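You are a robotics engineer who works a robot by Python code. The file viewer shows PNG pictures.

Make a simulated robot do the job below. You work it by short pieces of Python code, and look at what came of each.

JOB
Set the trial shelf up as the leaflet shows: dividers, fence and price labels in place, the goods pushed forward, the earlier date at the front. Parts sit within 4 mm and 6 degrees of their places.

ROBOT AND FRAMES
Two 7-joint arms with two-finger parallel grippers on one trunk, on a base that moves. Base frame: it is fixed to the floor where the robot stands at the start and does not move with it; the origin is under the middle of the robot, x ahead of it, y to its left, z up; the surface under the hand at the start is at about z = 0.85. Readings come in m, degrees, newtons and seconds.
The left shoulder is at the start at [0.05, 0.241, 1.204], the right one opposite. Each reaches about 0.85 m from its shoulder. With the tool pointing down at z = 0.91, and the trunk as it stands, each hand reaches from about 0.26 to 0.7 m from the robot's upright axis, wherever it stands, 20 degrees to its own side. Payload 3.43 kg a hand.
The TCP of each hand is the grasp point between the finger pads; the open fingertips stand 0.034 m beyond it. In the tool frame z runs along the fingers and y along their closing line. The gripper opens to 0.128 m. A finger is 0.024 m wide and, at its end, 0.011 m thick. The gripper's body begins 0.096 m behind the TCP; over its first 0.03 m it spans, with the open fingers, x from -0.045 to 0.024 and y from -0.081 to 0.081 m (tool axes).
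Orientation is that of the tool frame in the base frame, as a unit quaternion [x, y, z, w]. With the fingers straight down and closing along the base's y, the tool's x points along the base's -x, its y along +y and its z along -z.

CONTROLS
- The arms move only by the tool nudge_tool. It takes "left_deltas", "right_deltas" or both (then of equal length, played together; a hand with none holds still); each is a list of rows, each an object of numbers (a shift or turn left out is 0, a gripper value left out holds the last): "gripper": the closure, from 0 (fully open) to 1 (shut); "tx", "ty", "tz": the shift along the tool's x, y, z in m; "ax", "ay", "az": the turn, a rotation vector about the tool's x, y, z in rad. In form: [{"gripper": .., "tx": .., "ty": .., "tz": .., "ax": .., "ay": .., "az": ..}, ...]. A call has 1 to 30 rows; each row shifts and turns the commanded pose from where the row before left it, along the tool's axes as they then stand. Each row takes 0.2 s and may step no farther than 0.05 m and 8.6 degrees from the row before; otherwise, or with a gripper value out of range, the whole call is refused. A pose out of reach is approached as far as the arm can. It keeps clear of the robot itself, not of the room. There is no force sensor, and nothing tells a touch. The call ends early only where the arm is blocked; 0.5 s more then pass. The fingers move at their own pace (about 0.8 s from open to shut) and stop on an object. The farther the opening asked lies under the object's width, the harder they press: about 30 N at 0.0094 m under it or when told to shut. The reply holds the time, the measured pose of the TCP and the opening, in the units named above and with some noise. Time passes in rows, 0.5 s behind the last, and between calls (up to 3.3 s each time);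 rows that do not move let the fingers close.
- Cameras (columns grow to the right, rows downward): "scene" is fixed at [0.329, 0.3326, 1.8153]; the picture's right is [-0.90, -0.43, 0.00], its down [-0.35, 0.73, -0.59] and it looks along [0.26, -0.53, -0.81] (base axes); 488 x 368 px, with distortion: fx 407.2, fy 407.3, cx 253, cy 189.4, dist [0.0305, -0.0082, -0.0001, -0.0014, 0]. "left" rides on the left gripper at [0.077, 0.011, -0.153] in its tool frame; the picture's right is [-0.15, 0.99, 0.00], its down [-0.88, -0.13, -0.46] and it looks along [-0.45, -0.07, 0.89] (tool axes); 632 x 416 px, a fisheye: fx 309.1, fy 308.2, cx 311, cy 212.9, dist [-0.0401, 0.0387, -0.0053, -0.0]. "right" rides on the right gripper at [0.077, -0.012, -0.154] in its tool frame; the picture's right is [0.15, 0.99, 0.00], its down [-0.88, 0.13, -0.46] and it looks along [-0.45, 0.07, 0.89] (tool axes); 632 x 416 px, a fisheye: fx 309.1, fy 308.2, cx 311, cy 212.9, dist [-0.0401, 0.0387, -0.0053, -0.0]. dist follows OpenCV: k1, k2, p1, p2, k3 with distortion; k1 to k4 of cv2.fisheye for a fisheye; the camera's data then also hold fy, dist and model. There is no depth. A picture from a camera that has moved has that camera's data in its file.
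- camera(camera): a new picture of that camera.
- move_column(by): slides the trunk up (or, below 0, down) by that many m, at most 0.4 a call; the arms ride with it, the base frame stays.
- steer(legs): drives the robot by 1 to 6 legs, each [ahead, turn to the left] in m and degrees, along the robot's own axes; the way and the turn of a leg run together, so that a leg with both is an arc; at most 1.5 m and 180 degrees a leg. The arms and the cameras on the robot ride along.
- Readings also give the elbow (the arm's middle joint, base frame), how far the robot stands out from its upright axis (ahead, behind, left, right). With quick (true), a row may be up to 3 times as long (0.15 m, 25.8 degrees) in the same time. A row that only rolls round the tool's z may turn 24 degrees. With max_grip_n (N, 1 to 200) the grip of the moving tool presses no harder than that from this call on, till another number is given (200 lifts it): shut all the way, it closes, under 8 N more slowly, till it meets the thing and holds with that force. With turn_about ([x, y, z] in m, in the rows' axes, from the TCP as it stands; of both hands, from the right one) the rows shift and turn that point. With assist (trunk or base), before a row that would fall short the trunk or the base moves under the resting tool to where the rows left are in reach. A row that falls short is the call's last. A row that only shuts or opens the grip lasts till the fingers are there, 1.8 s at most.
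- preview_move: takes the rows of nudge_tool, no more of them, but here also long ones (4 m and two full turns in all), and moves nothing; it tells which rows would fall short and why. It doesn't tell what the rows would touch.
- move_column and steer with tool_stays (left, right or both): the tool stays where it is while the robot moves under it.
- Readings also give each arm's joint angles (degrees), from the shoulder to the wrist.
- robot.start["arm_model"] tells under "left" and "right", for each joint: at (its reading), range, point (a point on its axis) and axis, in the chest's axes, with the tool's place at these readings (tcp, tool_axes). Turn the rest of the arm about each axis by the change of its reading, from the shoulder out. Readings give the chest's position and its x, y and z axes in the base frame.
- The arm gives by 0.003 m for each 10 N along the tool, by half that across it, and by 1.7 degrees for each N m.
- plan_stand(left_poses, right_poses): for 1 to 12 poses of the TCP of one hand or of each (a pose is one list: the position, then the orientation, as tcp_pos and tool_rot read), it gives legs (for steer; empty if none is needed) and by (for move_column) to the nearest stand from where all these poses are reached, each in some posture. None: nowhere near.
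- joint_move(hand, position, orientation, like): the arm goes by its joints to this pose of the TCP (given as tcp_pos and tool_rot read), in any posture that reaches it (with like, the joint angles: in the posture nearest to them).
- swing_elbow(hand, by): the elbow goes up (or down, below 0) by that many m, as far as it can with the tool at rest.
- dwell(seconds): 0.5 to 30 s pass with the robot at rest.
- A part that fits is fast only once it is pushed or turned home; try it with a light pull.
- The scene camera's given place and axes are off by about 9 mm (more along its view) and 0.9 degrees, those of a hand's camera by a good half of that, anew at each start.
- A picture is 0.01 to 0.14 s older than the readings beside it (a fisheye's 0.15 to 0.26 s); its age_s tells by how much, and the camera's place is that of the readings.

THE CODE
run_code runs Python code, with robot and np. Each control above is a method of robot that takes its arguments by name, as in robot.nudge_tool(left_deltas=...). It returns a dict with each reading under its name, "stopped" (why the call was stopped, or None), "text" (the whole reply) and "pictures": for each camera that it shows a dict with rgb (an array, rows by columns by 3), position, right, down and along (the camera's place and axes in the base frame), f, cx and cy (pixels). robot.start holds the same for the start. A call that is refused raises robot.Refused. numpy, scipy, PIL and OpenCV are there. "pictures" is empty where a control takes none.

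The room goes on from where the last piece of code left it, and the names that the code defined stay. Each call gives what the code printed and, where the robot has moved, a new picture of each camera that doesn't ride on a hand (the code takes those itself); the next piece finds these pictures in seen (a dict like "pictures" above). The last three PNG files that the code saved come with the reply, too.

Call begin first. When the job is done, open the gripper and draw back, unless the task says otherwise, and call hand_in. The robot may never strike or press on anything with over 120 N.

Request:
begin()

```text
The code runs in /workdir/runs/start0.
time_s: 0.0
left_tcp_pos: [0.3725, -0.0068, 1.1524]
left_tool_rot: [-0.001, 1.0, 0.0, 0.0]
left_grip_width: 0.1281
left_joint angles: [121.7, 12.1, -92.2, 93.6, 121.2, -92.6, 81.6]
left_elbow: [0.3142, 0.2863, 1.3646]
right_tcp_pos: [0.3028, -0.3199, 1.2434]
right_tool_rot: [0.0, 1.0, -0.001, 0.0]
right_grip_width: 0.1281
right_joint angles: [1.3, 127.1, 32.9, 110.1, -42.2, 102.6, -143.4]
right_elbow: [0.0612, -0.4837, 1.4027]
trunk travel left (down, up): [-0.375, 0.026]
robot x, y, heading: [-0.0006, -0.0015, 0.1]
stands out: [0.418, 0.28, 0.338, 0.556]
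chest position: [0.0003, 0.0006, 1.2042]
chest axes: [[1.0, 0.0, 0.0], [0.0, 1.0, 0.0], [0.0, 0.0, 1.0]]
at 0 s; pictures: scene
```

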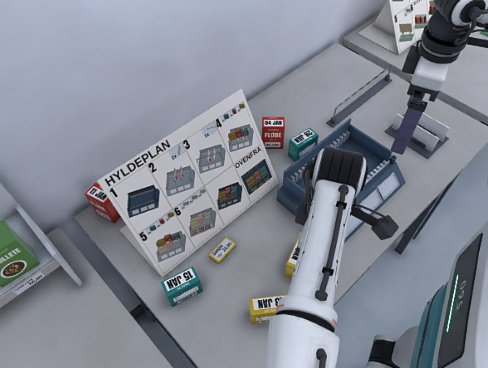

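```python
from PIL import Image
import cv2, json
print(robot.start.keys())
print(robot.start['arm_model'])
def save(p,name,scale=2):
    im=Image.fromarray(np.asarray(p['rgb']).astype(np.uint8))
    im=im.resize((int(im.width*scale),int(im.height*scale)),Image.LANCZOS); im.save(name)
for c in ['scene','left','right']:
    r=robot.camera(camera=c)
    p=r['pictures'][c]
    print({k:v for k,v in p.items() if k!='rgb'})
    save(p,c+'.png',2 if c!='scene' else 3)
print(r['text'])
```

```text
dict_keys(['stopped', 'text', 'time_s', 'left_tcp_pos', 'left_tool_rot', 'left_grip_width', 'left_joint angles', 'left_elbow', 'right_tcp_pos', 'right_tool_rot', 'right_grip_width', 'right_joint angles', 'right_elbow', 'trunk travel left (down, up)', 'robot x, y, heading', 'stands out', 'chest position', 'chest axes', 'pictures', 'arm_model'])
{'left': {'at': [121.7, 12.12, -92.21, 93.59, 121.21, -92.58, 81.58], 'range': [[-66.0, 170.0], [-23.0, 147.0], [-147.0, 147.0], [2.0, 144.0], [-164.0, 164.0], [-115.0, 115.0], [-172.0, 172.0]], 'point': [[0.05, 0.1767, 0.0], [0.05, 0.2411, 0.0], [0.1274, 0.2607, 0.0478], [0.3118, 0.2867, 0.1608], [0.3428, 0.1948, 0.1755], [0.3726, -0.0068, 0.1847], [0.3726, -0.0068, 0.1297]], 'axis': [[0.0, -1.0, 0.0], [-0.5255, 0.0, 0.8508], [-0.8318, -0.21, -0.5138], [0.5182, 0.0378, -0.8544], [-0.1464, 0.9882, -0.0451], [-0.9892, -0.1466, 0.0], [0.0, 0.0001, 1.0]], 'slides': [False, False, False, False, False, False, False], 'tcp': [0.3726, -0.0068, -0.0513], 'tool_axes': [[-1.0, -0.0001, 0.0], [-0.0001, 1.0, -0.0001], [0.0, -0.0001, -1.0]]}, 'right': {'at': [1.33, 127.13, 32.91, 110.08, -42.23, 102.56, -143.41], 'range': [[-66.0, 170.0], [-23.0, 147.0], [-147.0, 147.0], [2.0, 144.0], [-164.0, 164.0], [-115.0, 115.0], [-172.0, 172.0]], 'point': [[0.05, -0.1768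, 0.0], [0.05, -0.2412, 0.0], [0.0487, -0.3153, 0.0561], [0.0623, -0.4817, 0.1961], [0.1429, -0.4386, 0.2315], [0.3028, -0.3199, 0.2759], [0.3028, -0.3199, 0.2209]], 'axis': [[0.0, -1.0, 0.0], [-0.9997, 0.0, -0.0231], [-0.014, -0.7972, 0.6035], [-0.5587, 0.5068, 0.6565], [0.7837, 0.5818, 0.2178], [-0.5962, 0.8028, 0.0008], [-0.0002, 0.0008, -1.0]], 'slides': [False, False, False, False, False, False, False], 'tcp': [0.3027, -0.3197, 0.0399], 'tool_axes': [[-1.0, -0.0001, 0.0002], [-0.0001, 1.0, 0.0008], [-0.0002, 0.0008, -1.0]]}}
{'position': array([0.329 , 0.3326, 1.8153]), 'right': array([-0.9009, -0.4341,  0.    ]), 'down': array([-0.351 ,  0.7283, -0.5886]), 'along': array([ 0.2555, -0.5303, -0.8084]), 'f': 407.2, 'cx': 253.0, 'cy': 189.4, 'fy': 407.3, 'dist': array([ 0.0305, -0.0082, -0.0001, -0.0014,  0.    ]), 'model': 'radial', 'age_s': 0.123}
{'position': array([0.2959, 0.0054, 1.3049]), 'right': array([ 1.48e-01,  9.89e-01, -4.00e-04]), 'down': array([ 0.8808, -0.1315,  0.4548]), 'along': array([ 0.4497, -0.0676, -0.8906]), 'f': 309.1, 'cx': 311.0, 'cy': 212.9, 'fy': 308.2, 'dist': array([-0.0401,  0.0387, -0.0053, -0.    ]), 'model': 'fisheye', 'age_s': 0.209}
{'position': array([ 0.2254, -0.3321,  1.3977]), 'right': array([-1.464e-01,  9.892e-01, -2.000e-04]), 'down': array([0.8808, 0.1304, 0.4552]), 'along': array([ 0.4503,  0.0665, -0.8904]), 'f': 309.1, 'cx': 311.0, 'cy': 212.9, 'fy': 308.2, 'dist': array([-0.0401,  0.0387, -0.0053, -0.    ]), 'model': 'fisheye', 'age_s': 0.232}
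taken
at 0 s; pictures: scene.png, left.png, right.png
```

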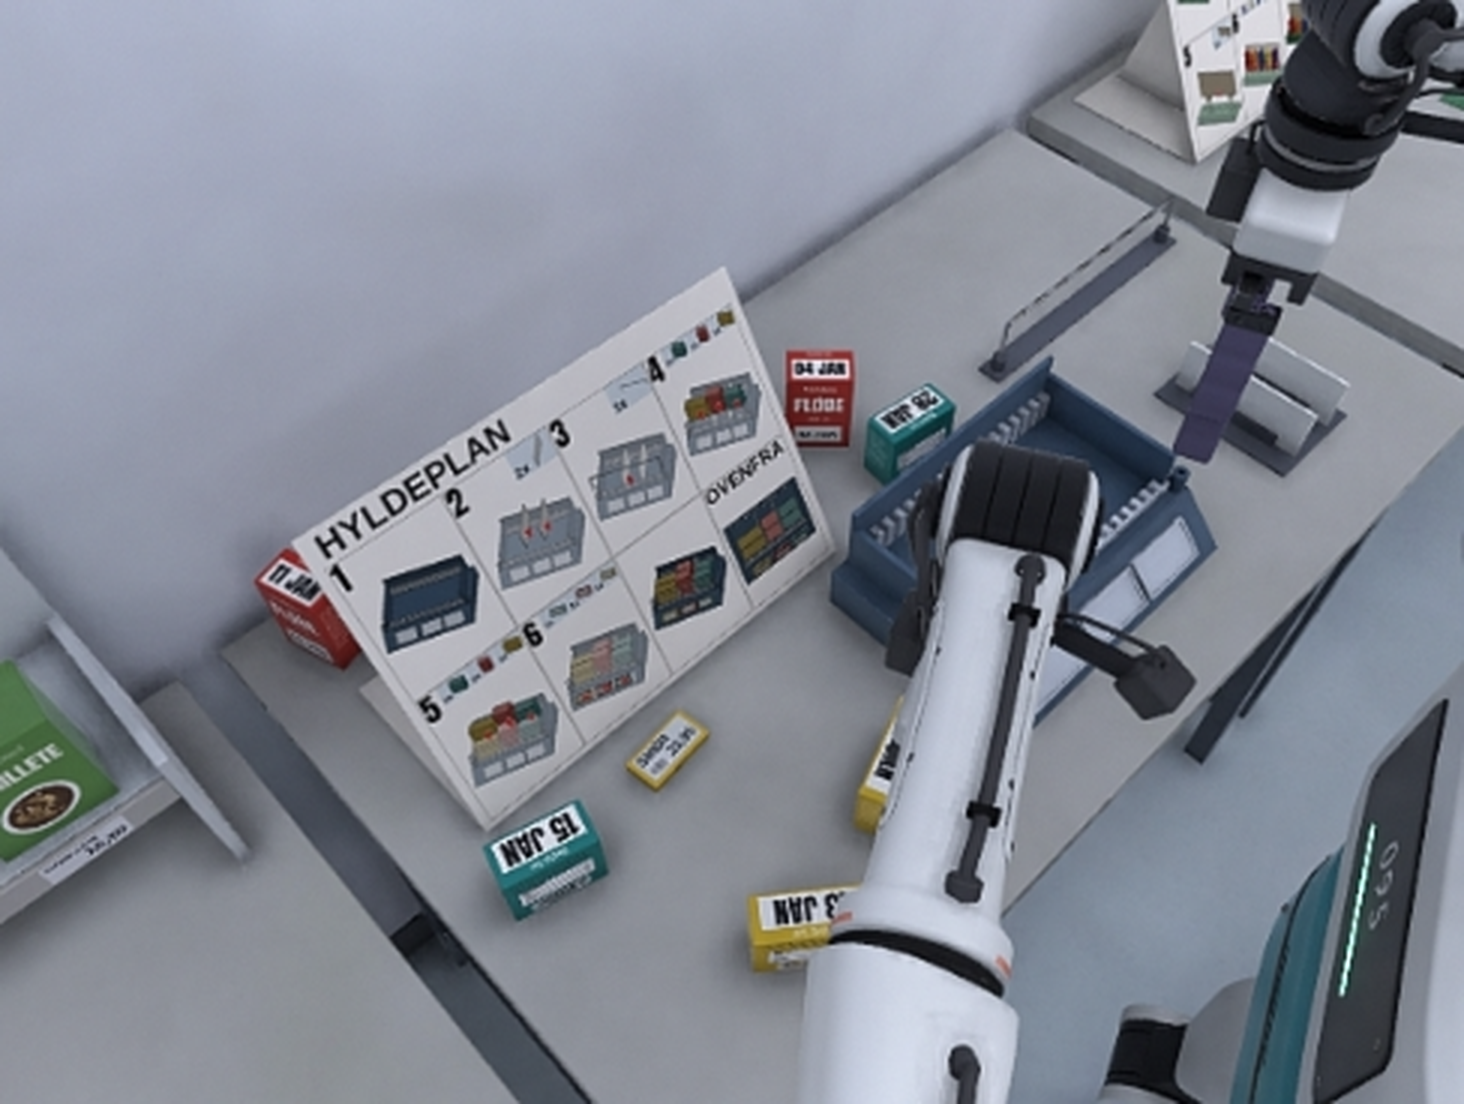

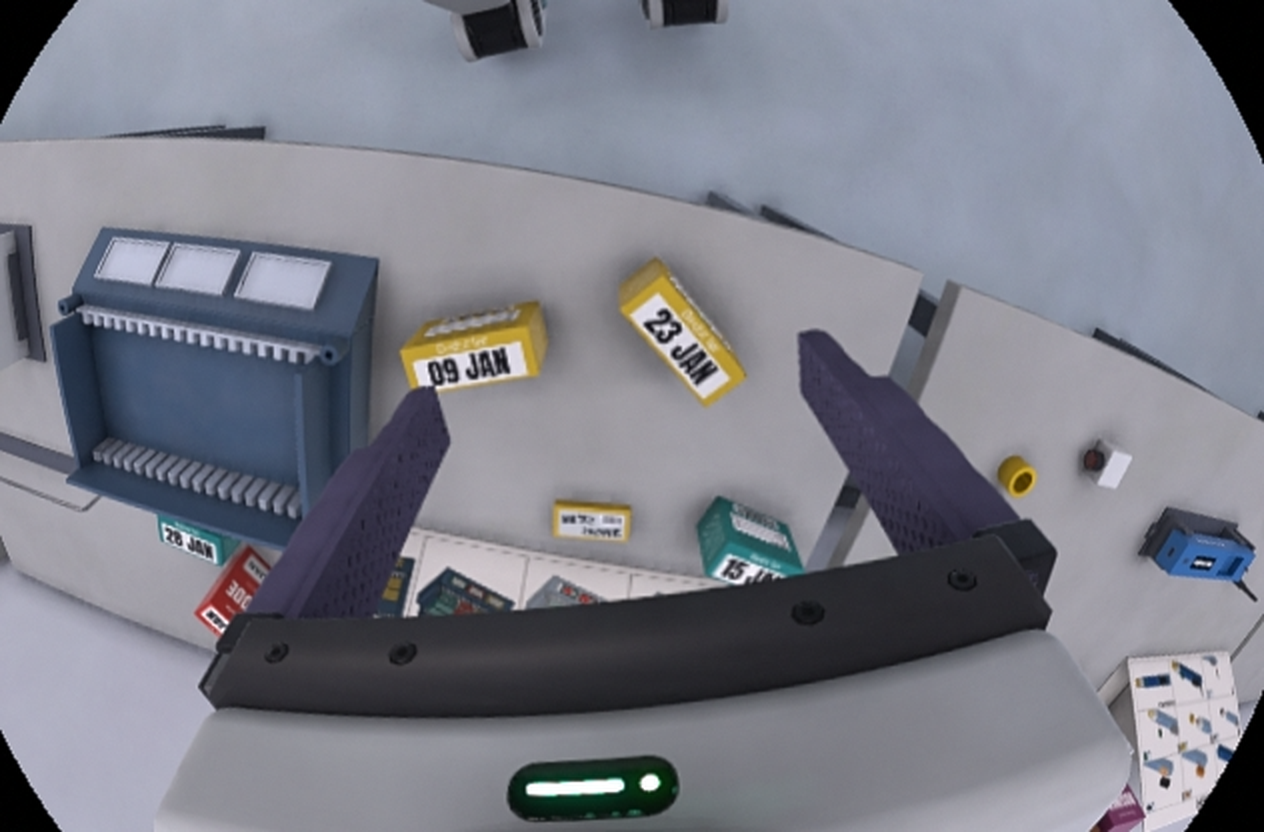

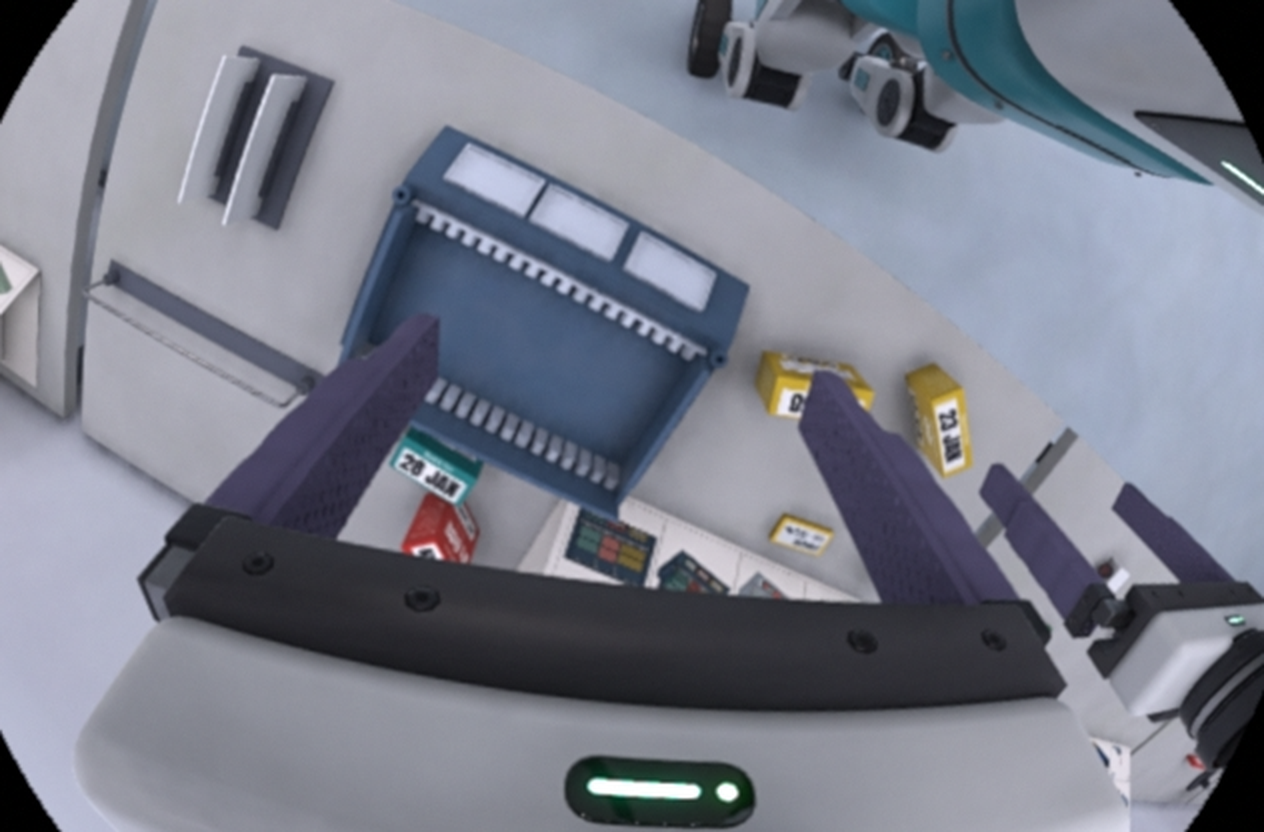

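```python
from scipy.spatial.transform import Rotation as Rot, Slerp
import time
np.set_printoptions(precision=4,suppress=True,linewidth=160)
def ray(p,u,v):
    K=np.array([[p['f'],0,p['cx']],[0,p['fy'],p['cy']],[0,0,1.]])
    pt=np.array([[[u,v]]],float)
    if p['model']=='fisheye':
        xd=(u-p['cx'])/p['f']; yd=(v-p['cy'])/p['fy']; rd=np.hypot(xd,yd); k=p['dist']; th=rd
        for _ in range(20):
            f=th*(1+k[0]*th**2+k[1]*th**4+k[2]*th**6+k[3]*th**8)-rd
            df=1+3*k[0]*th**2+5*k[1]*th**4+7*k[2]*th**6+9*k[3]*th**8
            th-=f/df
        s=np.sin(th)/max(rd,1e-9); d=np.array([xd*s,yd*s,np.cos(th)])
    else:
        n=cv2.undistortPoints(pt,K,np.array(p['dist'],float))[0,0]; d=np.array([n[0],n[1],1.])
    w=d[0]*p['right']+d[1]*p['down']+d[2]*p['along']
    return w/np.linalg.norm(w)
def proj(p,P):
    P=np.asarray(P,float); D=P-p['position']
    x=D@p['right'];y=D@p['down'];z=D@p['along'];k=p['dist']
    if p['model']=='fisheye':
        r=np.hypot(x,y); th=np.arctan2(r,z); td=th*(1+k[0]*th**2+k[1]*th**4+k[2]*th**6+k[3]*th**8)
        s=td/np.maximum(r,1e-9); a=x*s;b=y*s
    else:
        x=x/z;y=y/z;r2=x*x+y*y; c=1+k[0]*r2+k[1]*r2**2+k[4]*r2**3
        a=x*c+2*k[2]*x*y+k[3]*(r2+2*x*x); b=y*c+k[2]*(r2+2*y*y)+2*k[3]*x*y
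    return np.stack([p['f']*a+p['cx'],p['fy']*b+p['cy']],-1)
def hit(p,u,v,z):
    d=ray(p,u,v); return p['position']+d*(z-p['position'][2])/d[2]
def tri(obs):
    A=np.zeros((3,3));b=np.zeros(3)
    for p,u,v in obs:
        d=ray(p,u,v);M=np.eye(3)-np.outer(d,d);A+=M;b+=M@p['position']
    X=np.linalg.solve(A,b)
    return X,[np.round(proj(p,X)-[u,v],1) for p,u,v in obs]
def plane_view(p,O,ex,ey,w,h,res=0.0005):
    # O top-left corner; ex to picture right; ey to picture down
    nx=int(round(w/res));ny=int(round(h/res))
    U,V=np.meshgrid(np.arange(nx)*res,np.arange(ny)*res)
    P=np.asarray(O)+U[...,None]*np.asarray(ex)+V[...,None]*np.asarray(ey)
    uv=proj(p,P).astype(np.float32)
    return cv2.remap(np.asarray(p['rgb']).astype(np.uint8),uv[...,0],uv[...,1],cv2.INTER_CUBIC)
def ortho(p,z,x0,x1,y0,y1,res=0.0005,grid=0.05):
    # up = +x, left=+y
    im=plane_view(p,[x1,y1,z],[0,-1,0],[-1,0,0],y1-y0,x1-x0,res).copy()
    if grid:
        for x in np.arange(np.ceil(x0/grid)*grid,x1,grid):
            r=int(round((x1-x)/res)); cv2.line(im,(0,r),(12,r),(255,0,0),1); cv2.putText(im,'%.2f'%x,(14,r+4),0,0.4,(255,0,0),1)
            for y in np.arange(np.ceil(y0/grid)*grid,y1,grid):
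                cv2.drawMarker(im,(int(round((y1-y)/res)),r),(255,0,0),cv2.MARKER_CROSS,5,1)
        for y in np.arange(np.ceil(y0/grid)*grid,y1,grid):
            c=int(round((y1-y)/res)); cv2.putText(im,'%.2f'%y,(c-16,14),0,0.4,(255,0,0),1)
    return im
def sv(im,name): Image.fromarray(im).save(name)
S={}
def snap(c):
    r=robot.camera(camera=c); p=r['pictures'][c]; 
    for k in ['position','right','down','along']: p[k]=np.array(p[k],float)
    return p
P0={c:snap(c) for c in ['scene','left','right']}
print(r.keys())
for c in P0: sv(ortho(P0[c],0.85,0.15,0.9,-0.65,0.5,0.001),c+'.png')
s=P0['scene']
for n,(u,v) in dict(leafBL=(486/3,828/3),leafBR=(836/3,553/3)).items(): print(n,hit(s,u,v,0.85))
```

```text
dict_keys(['stopped', 'text', 'taken', 'pictures'])
leafBL [0.7238 0.0436 0.85  ]
leafBR [ 0.5737 -0.3503  0.85  ]
at 0 s; pictures: scene.png, left.png, right.png
```

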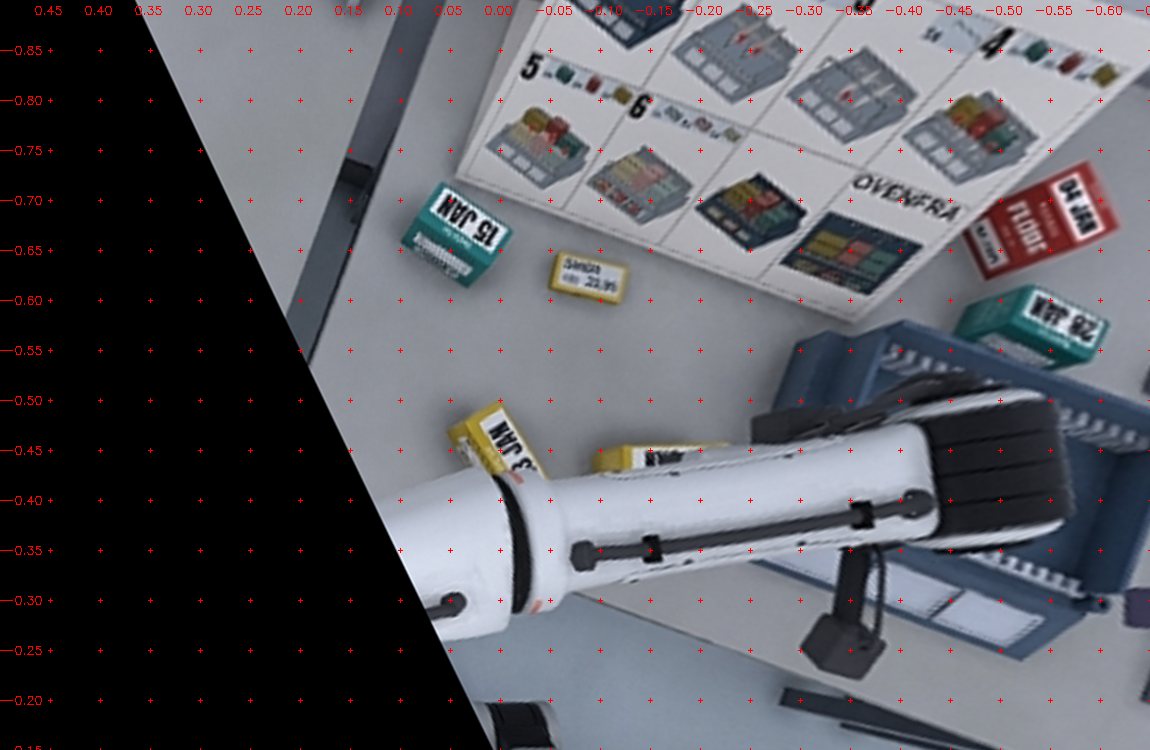

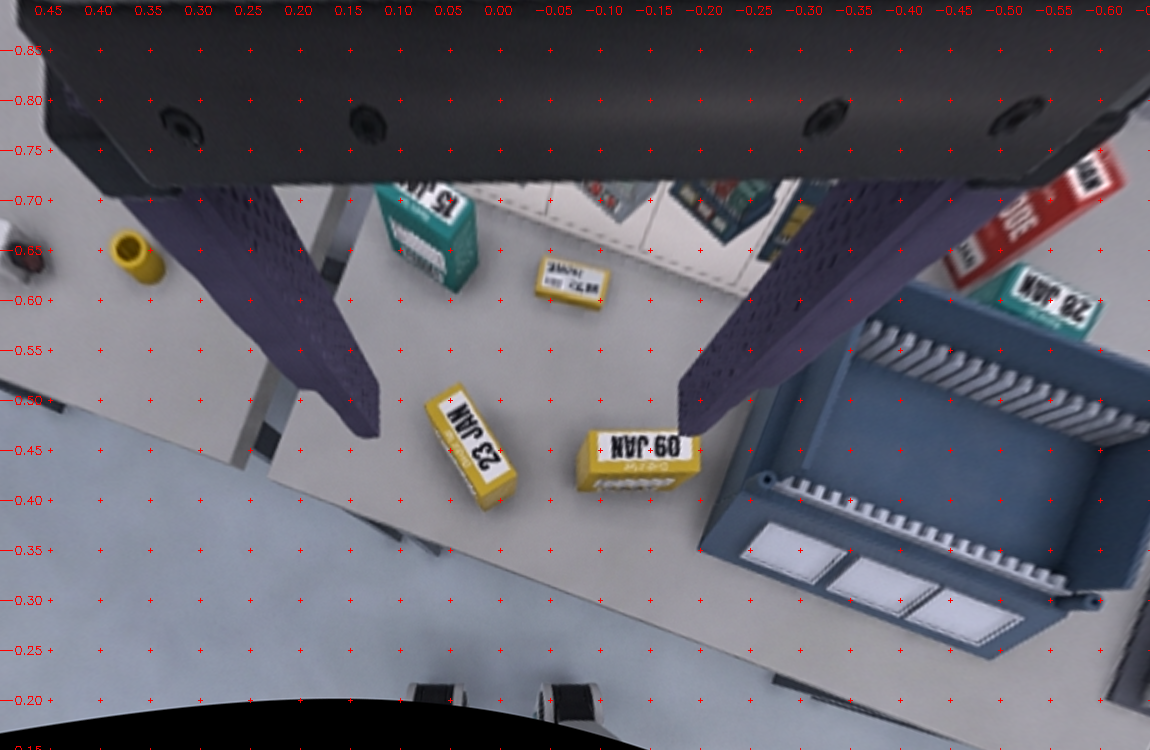

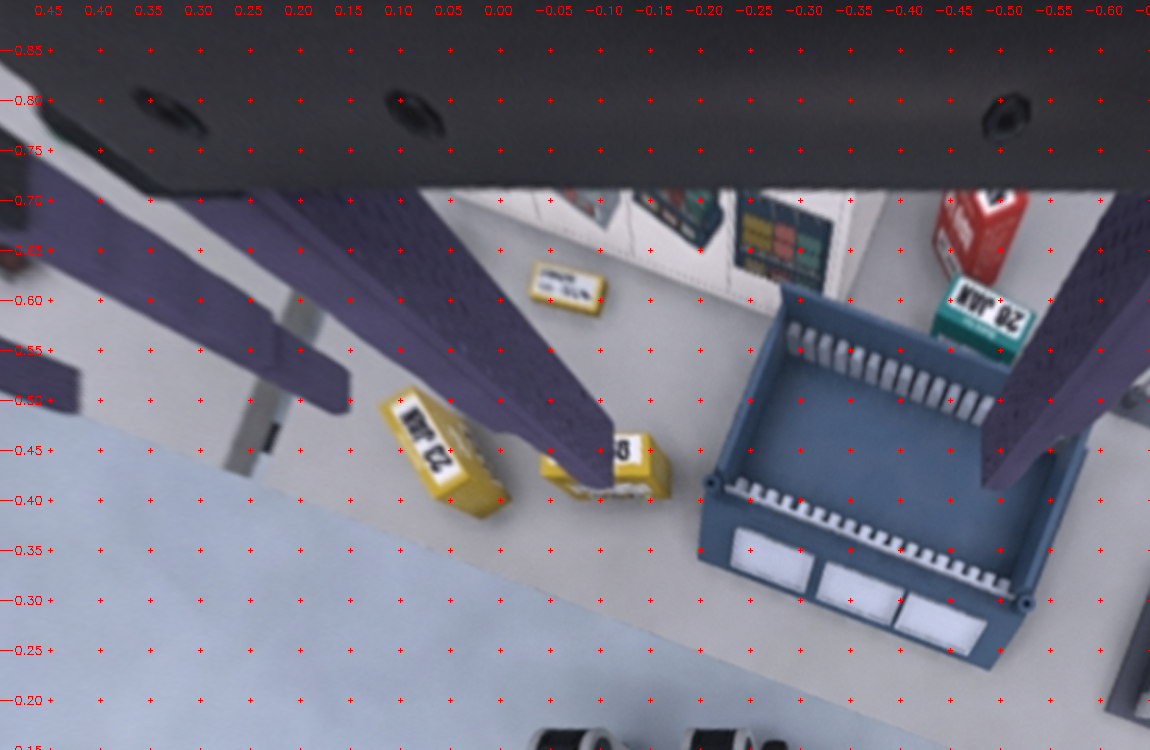

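```python
ST=dict(robot.start)
def upd(r):
    for k,v in r.items():
        if k not in('pictures','text'): ST[k]=v
    return r
def pose(h): return np.array(ST[h+'_tcp_pos'],float),Rot.from_quat(ST[h+'_tool_rot'])
def Rdown(yaw=0,pitch=0,roll=0):
    # yaw about base z; pitch>0: fingers point forward (along the yaw heading); roll about heading axis
    return Rot.from_euler('z',yaw,degrees=True)*Rot.from_euler('y',-pitch,degrees=True)*Rot.from_euler('x',roll,degrees=True)*Rot.from_quat([0,1,0,0])
def rows_to(p0,R0,p1,R1,step=0.04,astep=7.5,grip=None,nmin=1):
    p1=np.asarray(p1,float)
    ang=np.degrees((R0.inv()*R1).magnitude()); n=int(max(nmin,np.ceil(np.linalg.norm(p1-p0)/step),np.ceil(ang/astep)))
    rv=(R0.inv()*R1).as_rotvec()/n; rows=[]; R=R0
    for i in range(n):
        t=R.inv().apply((p1-p0)/n)
        row=dict(tx=float(t[0]),ty=float(t[1]),tz=float(t[2]),ax=float(rv[0]),ay=float(rv[1]),az=float(rv[2]))
        if grip is not None: row['gripper']=float(grip)
        rows.append(row); R=R*Rot.from_rotvec(rv)
    return rows
def state(h):
    p,R=pose(h); print(h,'pos',p,'z',R.apply([0,0,1]),'y',R.apply([0,1,0]),'w',ST[h+'_grip_width'],'j',ST[h+'_joint angles'],'elb',ST[h+'_elbow'])
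def prev(h,p,R=None):
    p0,R0=pose(h); R=R0 if R is None else R
    rows=rows_to(p0,R0,p,R,0.05,8.5)
    if len(rows)>30: rows=rows_to(p0,R0,p,R,0.1,16)
    r=robot.preview_move(**{h+'_deltas':rows}); print(r['text'])
def go(h,p,R=None,step=0.04,astep=7.5,grip=None,quiet=False,**kw):
    p0,R0=pose(h); R=R0 if R is None else R
    rows=rows_to(p0,R0,p,R,step,astep,grip)
    for i in range(0,len(rows),30):
        r=upd(robot.nudge_tool(**{h+'_deltas':rows[i:i+30]},**kw))
        if r['stopped']: print('STOPPED',r['stopped']); print(r['text']); break
    p2,R2=pose(h); e=np.linalg.norm(p2-p); ea=np.degrees((R2.inv()*R).magnitude())
    if not quiet or e>0.003 or ea>1.5: print(h,'at',p2,'err mm',np.round((p2-p)*1000,1),'deg %.1f'%ea,'w',ST[h+'_grip_width'])
    return r
prev('left',[0.48,-0.07,1.13],Rdown(-20,45))
prev('left',[0.55,-0.1,1.13],Rdown(-20,55))
```

```text
every row is in reach
every row is in reach
at 0 s; pictures: scene
```

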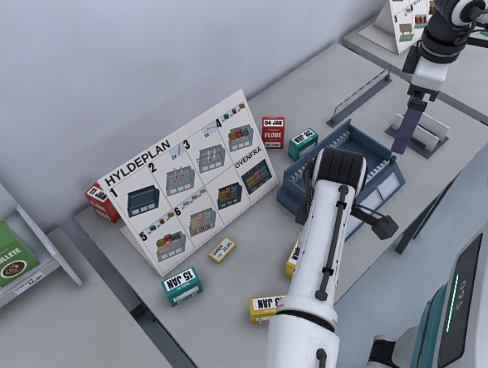

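```python
go('left',[0.52,-0.09,1.13],Rdown(-20,45)); state('left')
L1=snap('left'); 
def show(p,name,scale=2,rot=True):
    im=Image.fromarray(np.asarray(p['rgb']).astype(np.uint8))
    if rot: im=im.rotate(180)
    im.resize((int(im.width*scale),int(im.height*scale)),Image.LANCZOS).save(name)
show(L1,'a.png',2.4)
```

```text
left at [ 0.5217 -0.0895  1.1278] err mm [ 1.7  0.5 -2.2] deg 0.1 w 0.1281
left pos [ 0.5217 -0.0895  1.1278] z [ 0.6632 -0.2424 -0.7081] y [ 0.3417  0.9398 -0.0016] w 0.1281 j [119.7, 6.9, -103.8, 99.1, 72.5, -63.3, 81.7] elb [0.3204, 0.2582, 1.3547]
at 2 s; pictures: scene, a.png
```

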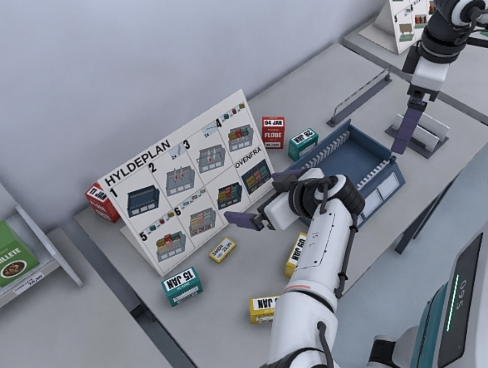

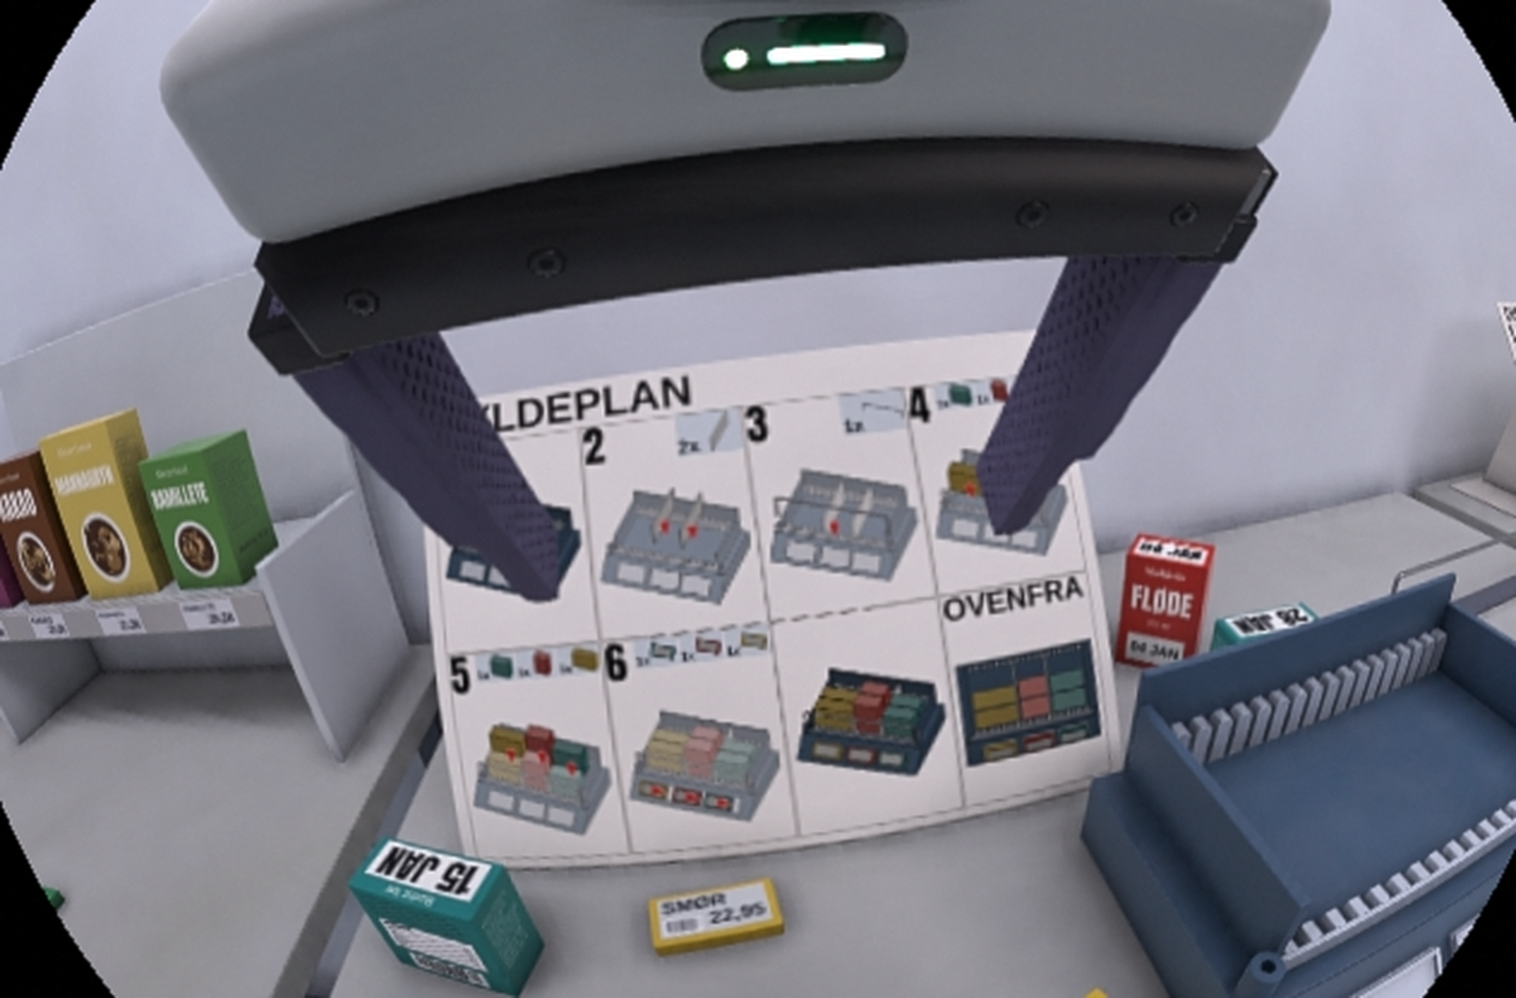

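```python
def px(x,y,scale=2.4): return (632-x/scale-0.5, 416-y/scale-0.5)
s=P0['scene']
BL=hit(L1,*px(466,868),0.85); BR=hit(L1,*px(1127,782),0.85); print(BL,BR)
for a,b in [((770,622),(622,569)),((599,641),(527,631)),((938,595),(703,513)),((744,407),(553,418))]:
    print(tri([(L1,*px(*a)),(s,b[0]/3-.33,b[1]/3-.33)]))
```

```text
[0.7407 0.0485 0.85  ] [ 0.581  -0.3487  0.85  ]
(array([ 0.6927, -0.159 ,  0.9927]), [array([ 0.8, -0.7]), array([ 0.3, -0.5])])
(array([ 0.7327, -0.0735,  0.9895]), [array([ 0.6, -0.6]), array([ 0.1, -0.5])])
(array([ 0.6575, -0.2417,  0.9954]), [array([ 2.3, -1.4]), array([ 0.9, -1. ])])
(array([ 0.7705, -0.1969,  1.095 ]), [array([-2.8,  2. ]), array([-1.2,  1.6])])
at 2 s; pictures: none, as the robot has not moved
```

```python
def hitplane(p,u,v,O,n):
    d=ray(p,u,v); return p['position']+d*((O-p['position'])@n)/(d@n)
le=(BR-BL)/np.linalg.norm(BR-BL); lf=np.cross([0,0,1],le)
for t in [15,20,25,30,35]:
    up=lf*np.sin(np.radians(t))+np.array([0,0,1])*np.cos(np.radians(t)); n=np.cross(le,up)
    o=[]
    for pp,(u,v) in [(s,(291/3,541/3)),(s,(724/3,267/3)),(s,(486/3,828/3)),(s,(836/3,553/3)),(L1,px(744,407)),(s,(553/3,418/3)),(L1,px(770,622)),(L1,px(800,835))]:
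        X=hitplane(pp,u,v,BL,n)-BL; o.append((round(X@le,3),round(X@up,3)))
    print(t,np.array(o).ravel())
```

```text
15 [-0.006  0.33   0.379  0.341  0.013 -0.019  0.437 -0.008  0.212  0.262  0.199  0.304  0.212  0.146  0.214  0.011]
20 [-0.002  0.313  0.398  0.324  0.013 -0.017  0.436 -0.008  0.212  0.265  0.21   0.288  0.212  0.143  0.214  0.01 ]
25 [ 0.001  0.3    0.415  0.311  0.013 -0.016  0.436 -0.007  0.212  0.269  0.22   0.275  0.212  0.142  0.214  0.01 ]
30 [ 0.004  0.29   0.431  0.301  0.012 -0.015  0.436 -0.007  0.213  0.276  0.229  0.266  0.212  0.142  0.214  0.01 ]
35 [ 0.008  0.283  0.447  0.294  0.012 -0.014  0.435 -0.006  0.213  0.285  0.237  0.259  0.212  0.143  0.214  0.01 ]
at 2 s; pictures: none, as the robot has not moved
```

```python
t=25; lup=lf*np.sin(np.radians(t))+np.array([0,0,1])*np.cos(np.radians(t)); ln=np.cross(le,lup); print(ln)
CAM={'left':np.array([0.077,0.011,-0.153]),'right':np.array([0.077,-0.012,-0.154])}
def look_pose(h,T,R,dist,off=0):
    d=R.apply([np.sin(np.radians(off)),0,np.cos(np.radians(off))])
    return np.asarray(T)-d*dist-R.apply(CAM[h])
def tips(p,R):
    return [p+R.apply([a,b,0.034]) for a in(-.012,.012) for b in (-.075,.075)]
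def leaf(a,b): return BL+le*a+lup*b
def leafview(p,a0,a1,b0,b1,res=0.0002): return plane_view(p,leaf(a0,b1),le,-lup,a1-a0,b1-b0,res)
for T,R in [(leaf(.36,.07),Rdown(-22,42)),(leaf(.16,.07),Rdown(-22,42)),(leaf(.16,.2),Rdown(-22,55)),(leaf(.32,.2),Rdown(-22,55))]:
    p=look_pose('left',T,R,0.235,0); print(p,[round((q-BL)@ln,3) for q in tips(p,R)],np.array(tips(p,R))[2]); prev('left',p,R)
```

```text
[-0.8409  0.338   0.4226]
[ 0.6319 -0.3076  1.0259] [np.float64(0.01), np.float64(0.009), np.float64(0.019), np.float64(0.019)] [ 0.6166 -0.3823  0.9926]
left hand would fall short: row 4, 5, 6 (row 4: the arm would meet the robot's body; short by 0.033 m and 0.0 degrees; no clear posture reaches the last pose from here; with assist the robot looks for a place from which the rows are in reach)
[ 0.7065 -0.122   1.0259] [np.float64(0.01), np.float64(0.009), np.float64(0.019), np.float64(0.019)] [ 0.6912 -0.1968  0.9926]
every row is in reach
[ 0.734  -0.133   1.1414] [np.float64(0.032), np.float64(0.032), np.float64(0.036), np.float64(0.036)] [ 0.7253 -0.2104  1.112 ]
every row is in reach
[ 0.6743 -0.2815  1.1414] [np.float64(0.032), np.float64(0.032), np.float64(0.036), np.float64(0.036)] [ 0.6656 -0.3589  1.112 ]
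left hand would fall short: row 4, 5 (row 4: the arm would meet the robot's body; short by 0.046 m and 2.0 degrees; no clear posture reaches the last pose from here; with assist the robot looks for a place from which the rows are in reach)
at 2 s; pictures: scene
```

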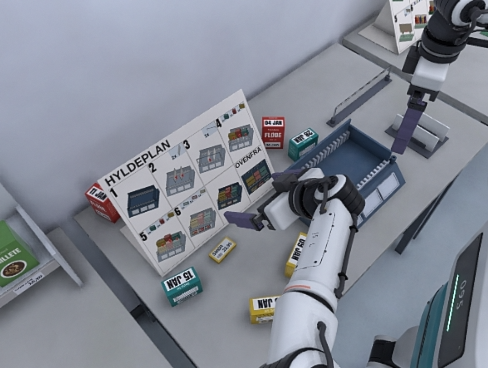

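```python
LV={}
for nm,T,R,d in [('up',leaf(.17,.2),Rdown(-22,55),0.24),('lo',leaf(.16,.07),Rdown(-22,55),0.245)]:
    p=look_pose('left',T,R,d,0); print(p,[round((q-BL)@ln,3) for q in tips(p,R)])
    go('left',p,R); robot.dwell(seconds=0.5); LV[nm]=snap('left')
sv(leafview(LV['up'],0.0,0.33,0.14,0.28,0.00022),'a.png')
sv(leafview(LV['lo'],0.0,0.33,0.0,0.15,0.00022),'b.png')
```

```text
[ 0.7264 -0.1408  1.1442] [np.float64(0.037), np.float64(0.037), np.float64(0.041), np.float64(0.041)]
left at [ 0.7255 -0.1402  1.1463] err mm [-0.9  0.6  2.1] deg 0.1 w 0.1281
[ 0.6754 -0.1095  1.0293] [np.float64(0.042), np.float64(0.042), np.float64(0.046), np.float64(0.046)]
left at [ 0.6761 -0.1092  1.0299] err mm [0.7 0.3 0.6] deg 0.2 w 0.1281
at 6 s; pictures: scene, a.png, b.png
```

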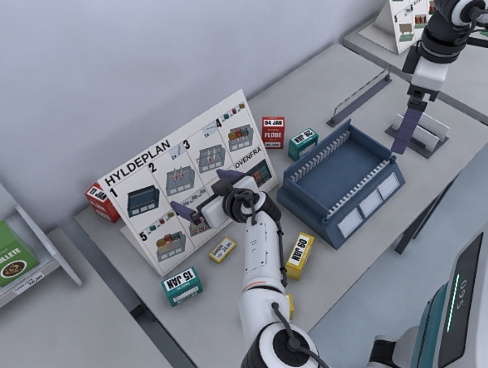

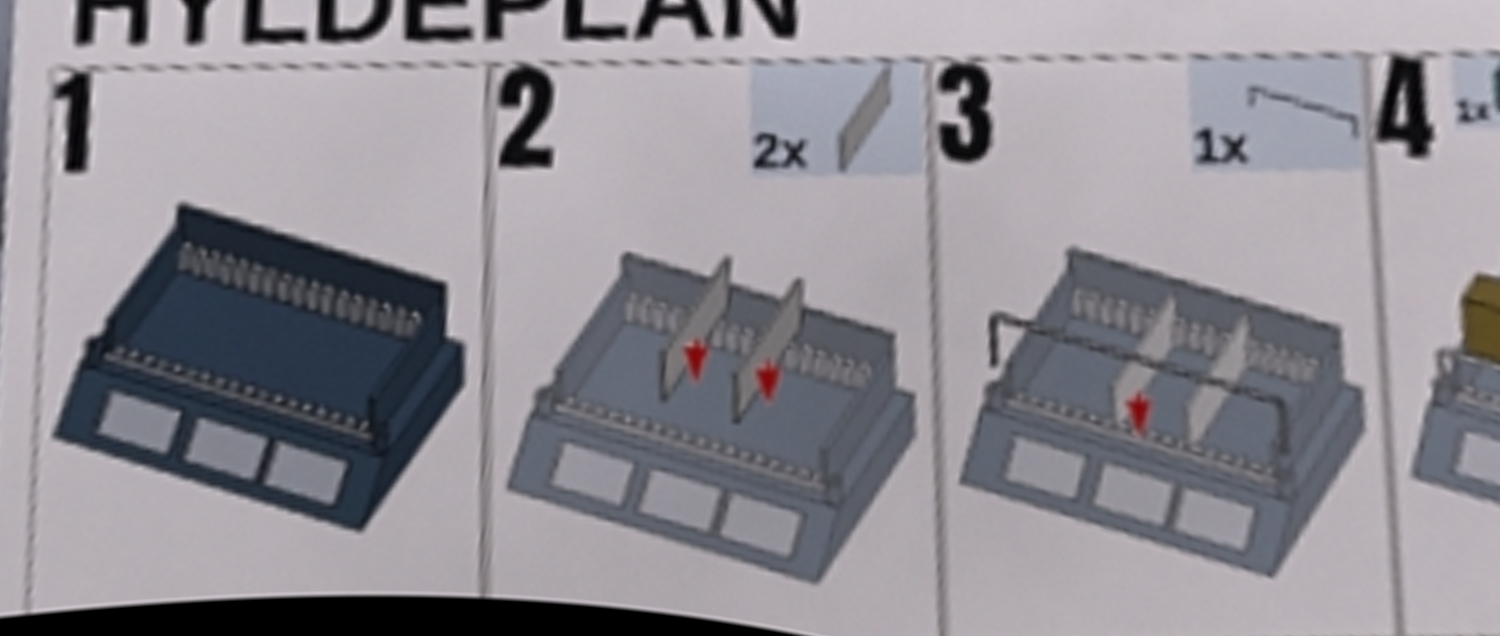

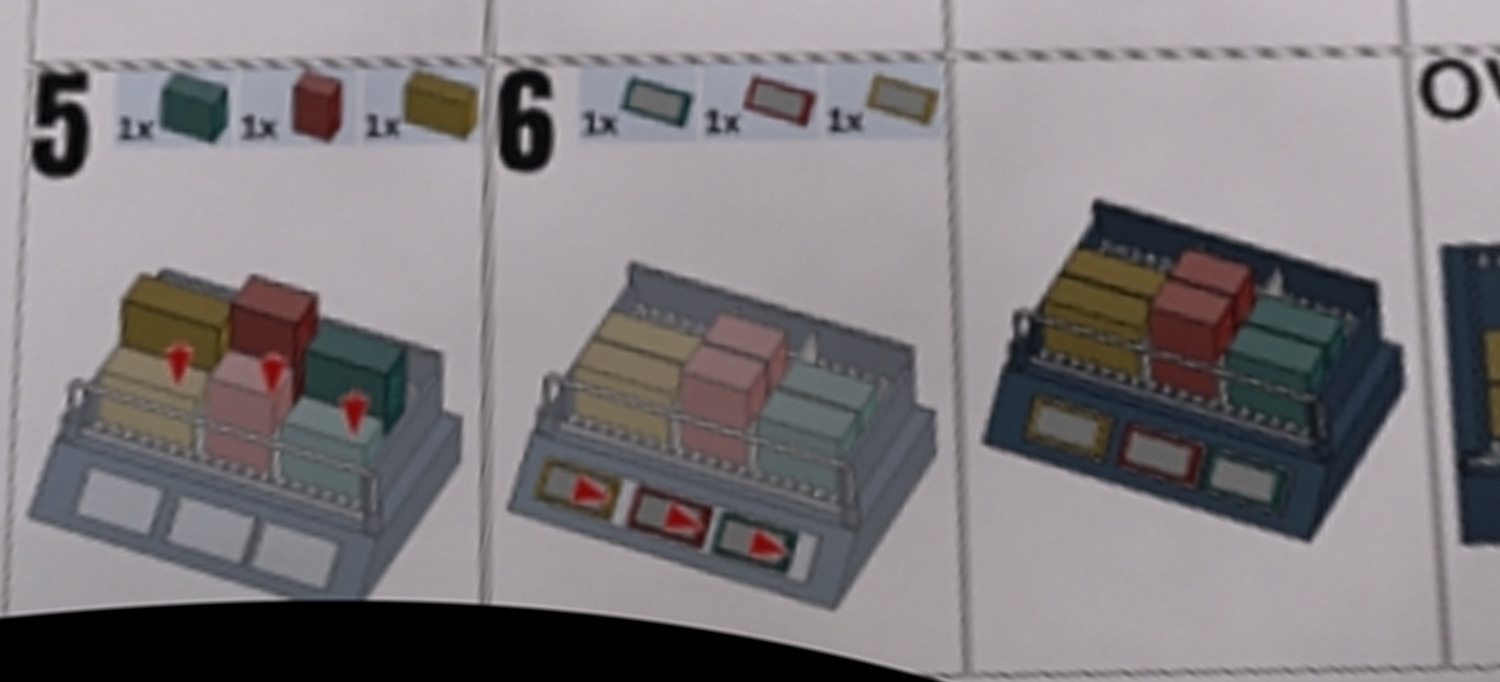

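```python
go('left',[0.58,-0.05,1.15],Rdown(-20,40))
go('left',[0.5,0.2,1.2],Rdown(0,10)); state('left')
R=Rdown(-22,50); p=look_pose('right',leaf(.36,.08),R,0.25,0); print(p,[round((q-BL)@ln,3) for q in tips(p,R)], p+R.apply(CAM['right']))
prev('right',[0.5,-0.27,1.2],R)
prev('right',p,R)
```

```text
left at [ 0.5799 -0.0548  1.1498] err mm [-0.1 -4.8 -0.2] deg 0.4 w 0.1281
left at [0.4994 0.2012 1.201 ] err mm [-0.6  1.2  1. ] deg 0.7 w 0.1281
left pos [0.4994 0.2012 1.201 ] z [ 0.1653 -0.0081 -0.9862] y [ 0.0027  1.     -0.0078] w 0.1281 j [127.8, 37.1, -102.7, 86.6, 112.2, -95.8, 48.1] elb [0.2559, 0.4137, 1.3569]
[ 0.62   -0.278   1.0432] [np.float64(0.037), np.float64(0.037), np.float64(0.043), np.float64(0.043)] [ 0.4602 -0.2264  1.0832]
every row is in reach
every row is in reach
at 9 s; pictures: scene
```

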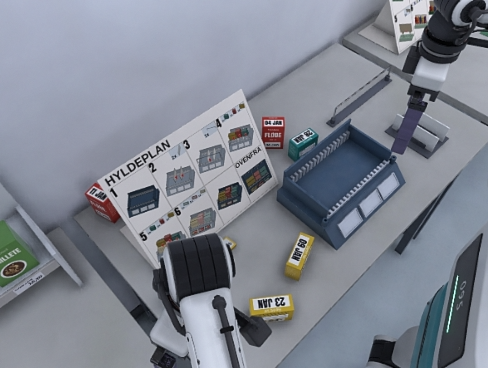

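```python
def p2(x,y): return (x/2-0.25,y/2-0.25)
def p3(x,y): return (x/3-.33,y/3-.33)
print('rear-left top',tri([(P0['right'],*p2(617,515)),(s,*p3(851,517)),(L1,*px(1142,672))]))
print('rear-right top',tri([(P0['left'],*p2(68,481)),(s,*p3(1052,356)),(L1,*px(1452,574))]))
print('socketL',tri([(P0['right'],*p2(722,359)),(P0['left'],*p2(329,354)),(L1,*px(1268,967))]))
print('socketR',tri([(P0['right'],*p2(401,194)),(P0['left'],*p2(66,305)),(s,*p3(1181,471))]))
print('FL foot',tri([(P0['right'],*p2(748,287)),(P0['left'],*p2(379,259))]))
print('FR foot',tri([(P0['right'],*p2(447,126)),(P0['left'],*p2(102,227))]))
```

```text
rear-left top (array([ 0.5409, -0.2948,  0.9752]), [array([-2.7,  8.6]), array([0.8, 3.3]), array([-5.7, -4. ])])
rear-right top (array([ 0.455 , -0.5824,  0.9571]), [array([-5. ,  2.5]), array([-1.8,  1.8]), array([-0.1, -3.8])])
socketL (array([ 0.4012, -0.2253,  0.9243]), [array([-1.6,  5.6]), array([-1.8,  1.3]), array([ -4.1, -10.9])])
socketR (array([ 0.2943, -0.5055,  0.9259]), [array([-4.1,  4.7]), array([-5.8,  0.9]), array([-0.7,  6.3])])
FL foot (array([ 0.3477, -0.1973,  0.8456]), [array([-0.6,  2. ]), array([-0.1, -2.5])])
FR foot (array([ 0.2353, -0.4885,  0.8497]), [array([-0.7,  2.5]), array([-0.3, -2.5])])
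at 9 s; pictures: none, as the robot has not moved
```

```python
def snap(c,wait=0):
    if wait: upd(robot.dwell(seconds=wait))
    r=robot.camera(camera=c); p=dict(r['pictures'][c]); 
    for k in ['position','right','down','along']: p[k]=np.array(p[k],float)
    p['cam']=c
    if c!='scene': p['tcp']=pose(c); p['w']=ST[c+'_grip_width']
    return p
R=Rdown(-22,52)
go('right',[0.5,-0.27,1.2],R)
p=look_pose('right',leaf(.35,.2),R,0.245,0); print([round((q-BL)@ln,3) for q in tips(p,R)])
go('right',p,R); LV['up2']=snap('right',0.5)
p=look_pose('right',leaf(.36,.085),R,0.245,0); print([round((q-BL)@ln,3) for q in tips(p,R)])
go('right',p,R); LV['lo2']=snap('right',0.5)
sv(leafview(LV['up2'],0.2,0.44,0.14,0.28,0.00018),'a.png')
sv(leafview(LV['lo2'],0.2,0.44,0.0,0.15,0.00018),'b.png')
show(LV['lo2'],'c.png',2.4)
```

```text
right at [ 0.502  -0.2688  1.2002] err mm [2.  1.2 0.2] deg 0.1 w 0.1281
[np.float64(0.036), np.float64(0.035), np.float64(0.041), np.float64(0.041)]
right at [ 0.6698 -0.2896  1.1479] err mm [-0.7 -2.1 -0.1] deg 0.2 w 0.1281
[np.float64(0.036), np.float64(0.035), np.float64(0.041), np.float64(0.041)]
right at [ 0.6208 -0.2787  1.0471] err mm [-0.9 -0.   3.4] deg 0.2 w 0.1281
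at 15 s; pictures: scene, a.png, b.png, c.png
```

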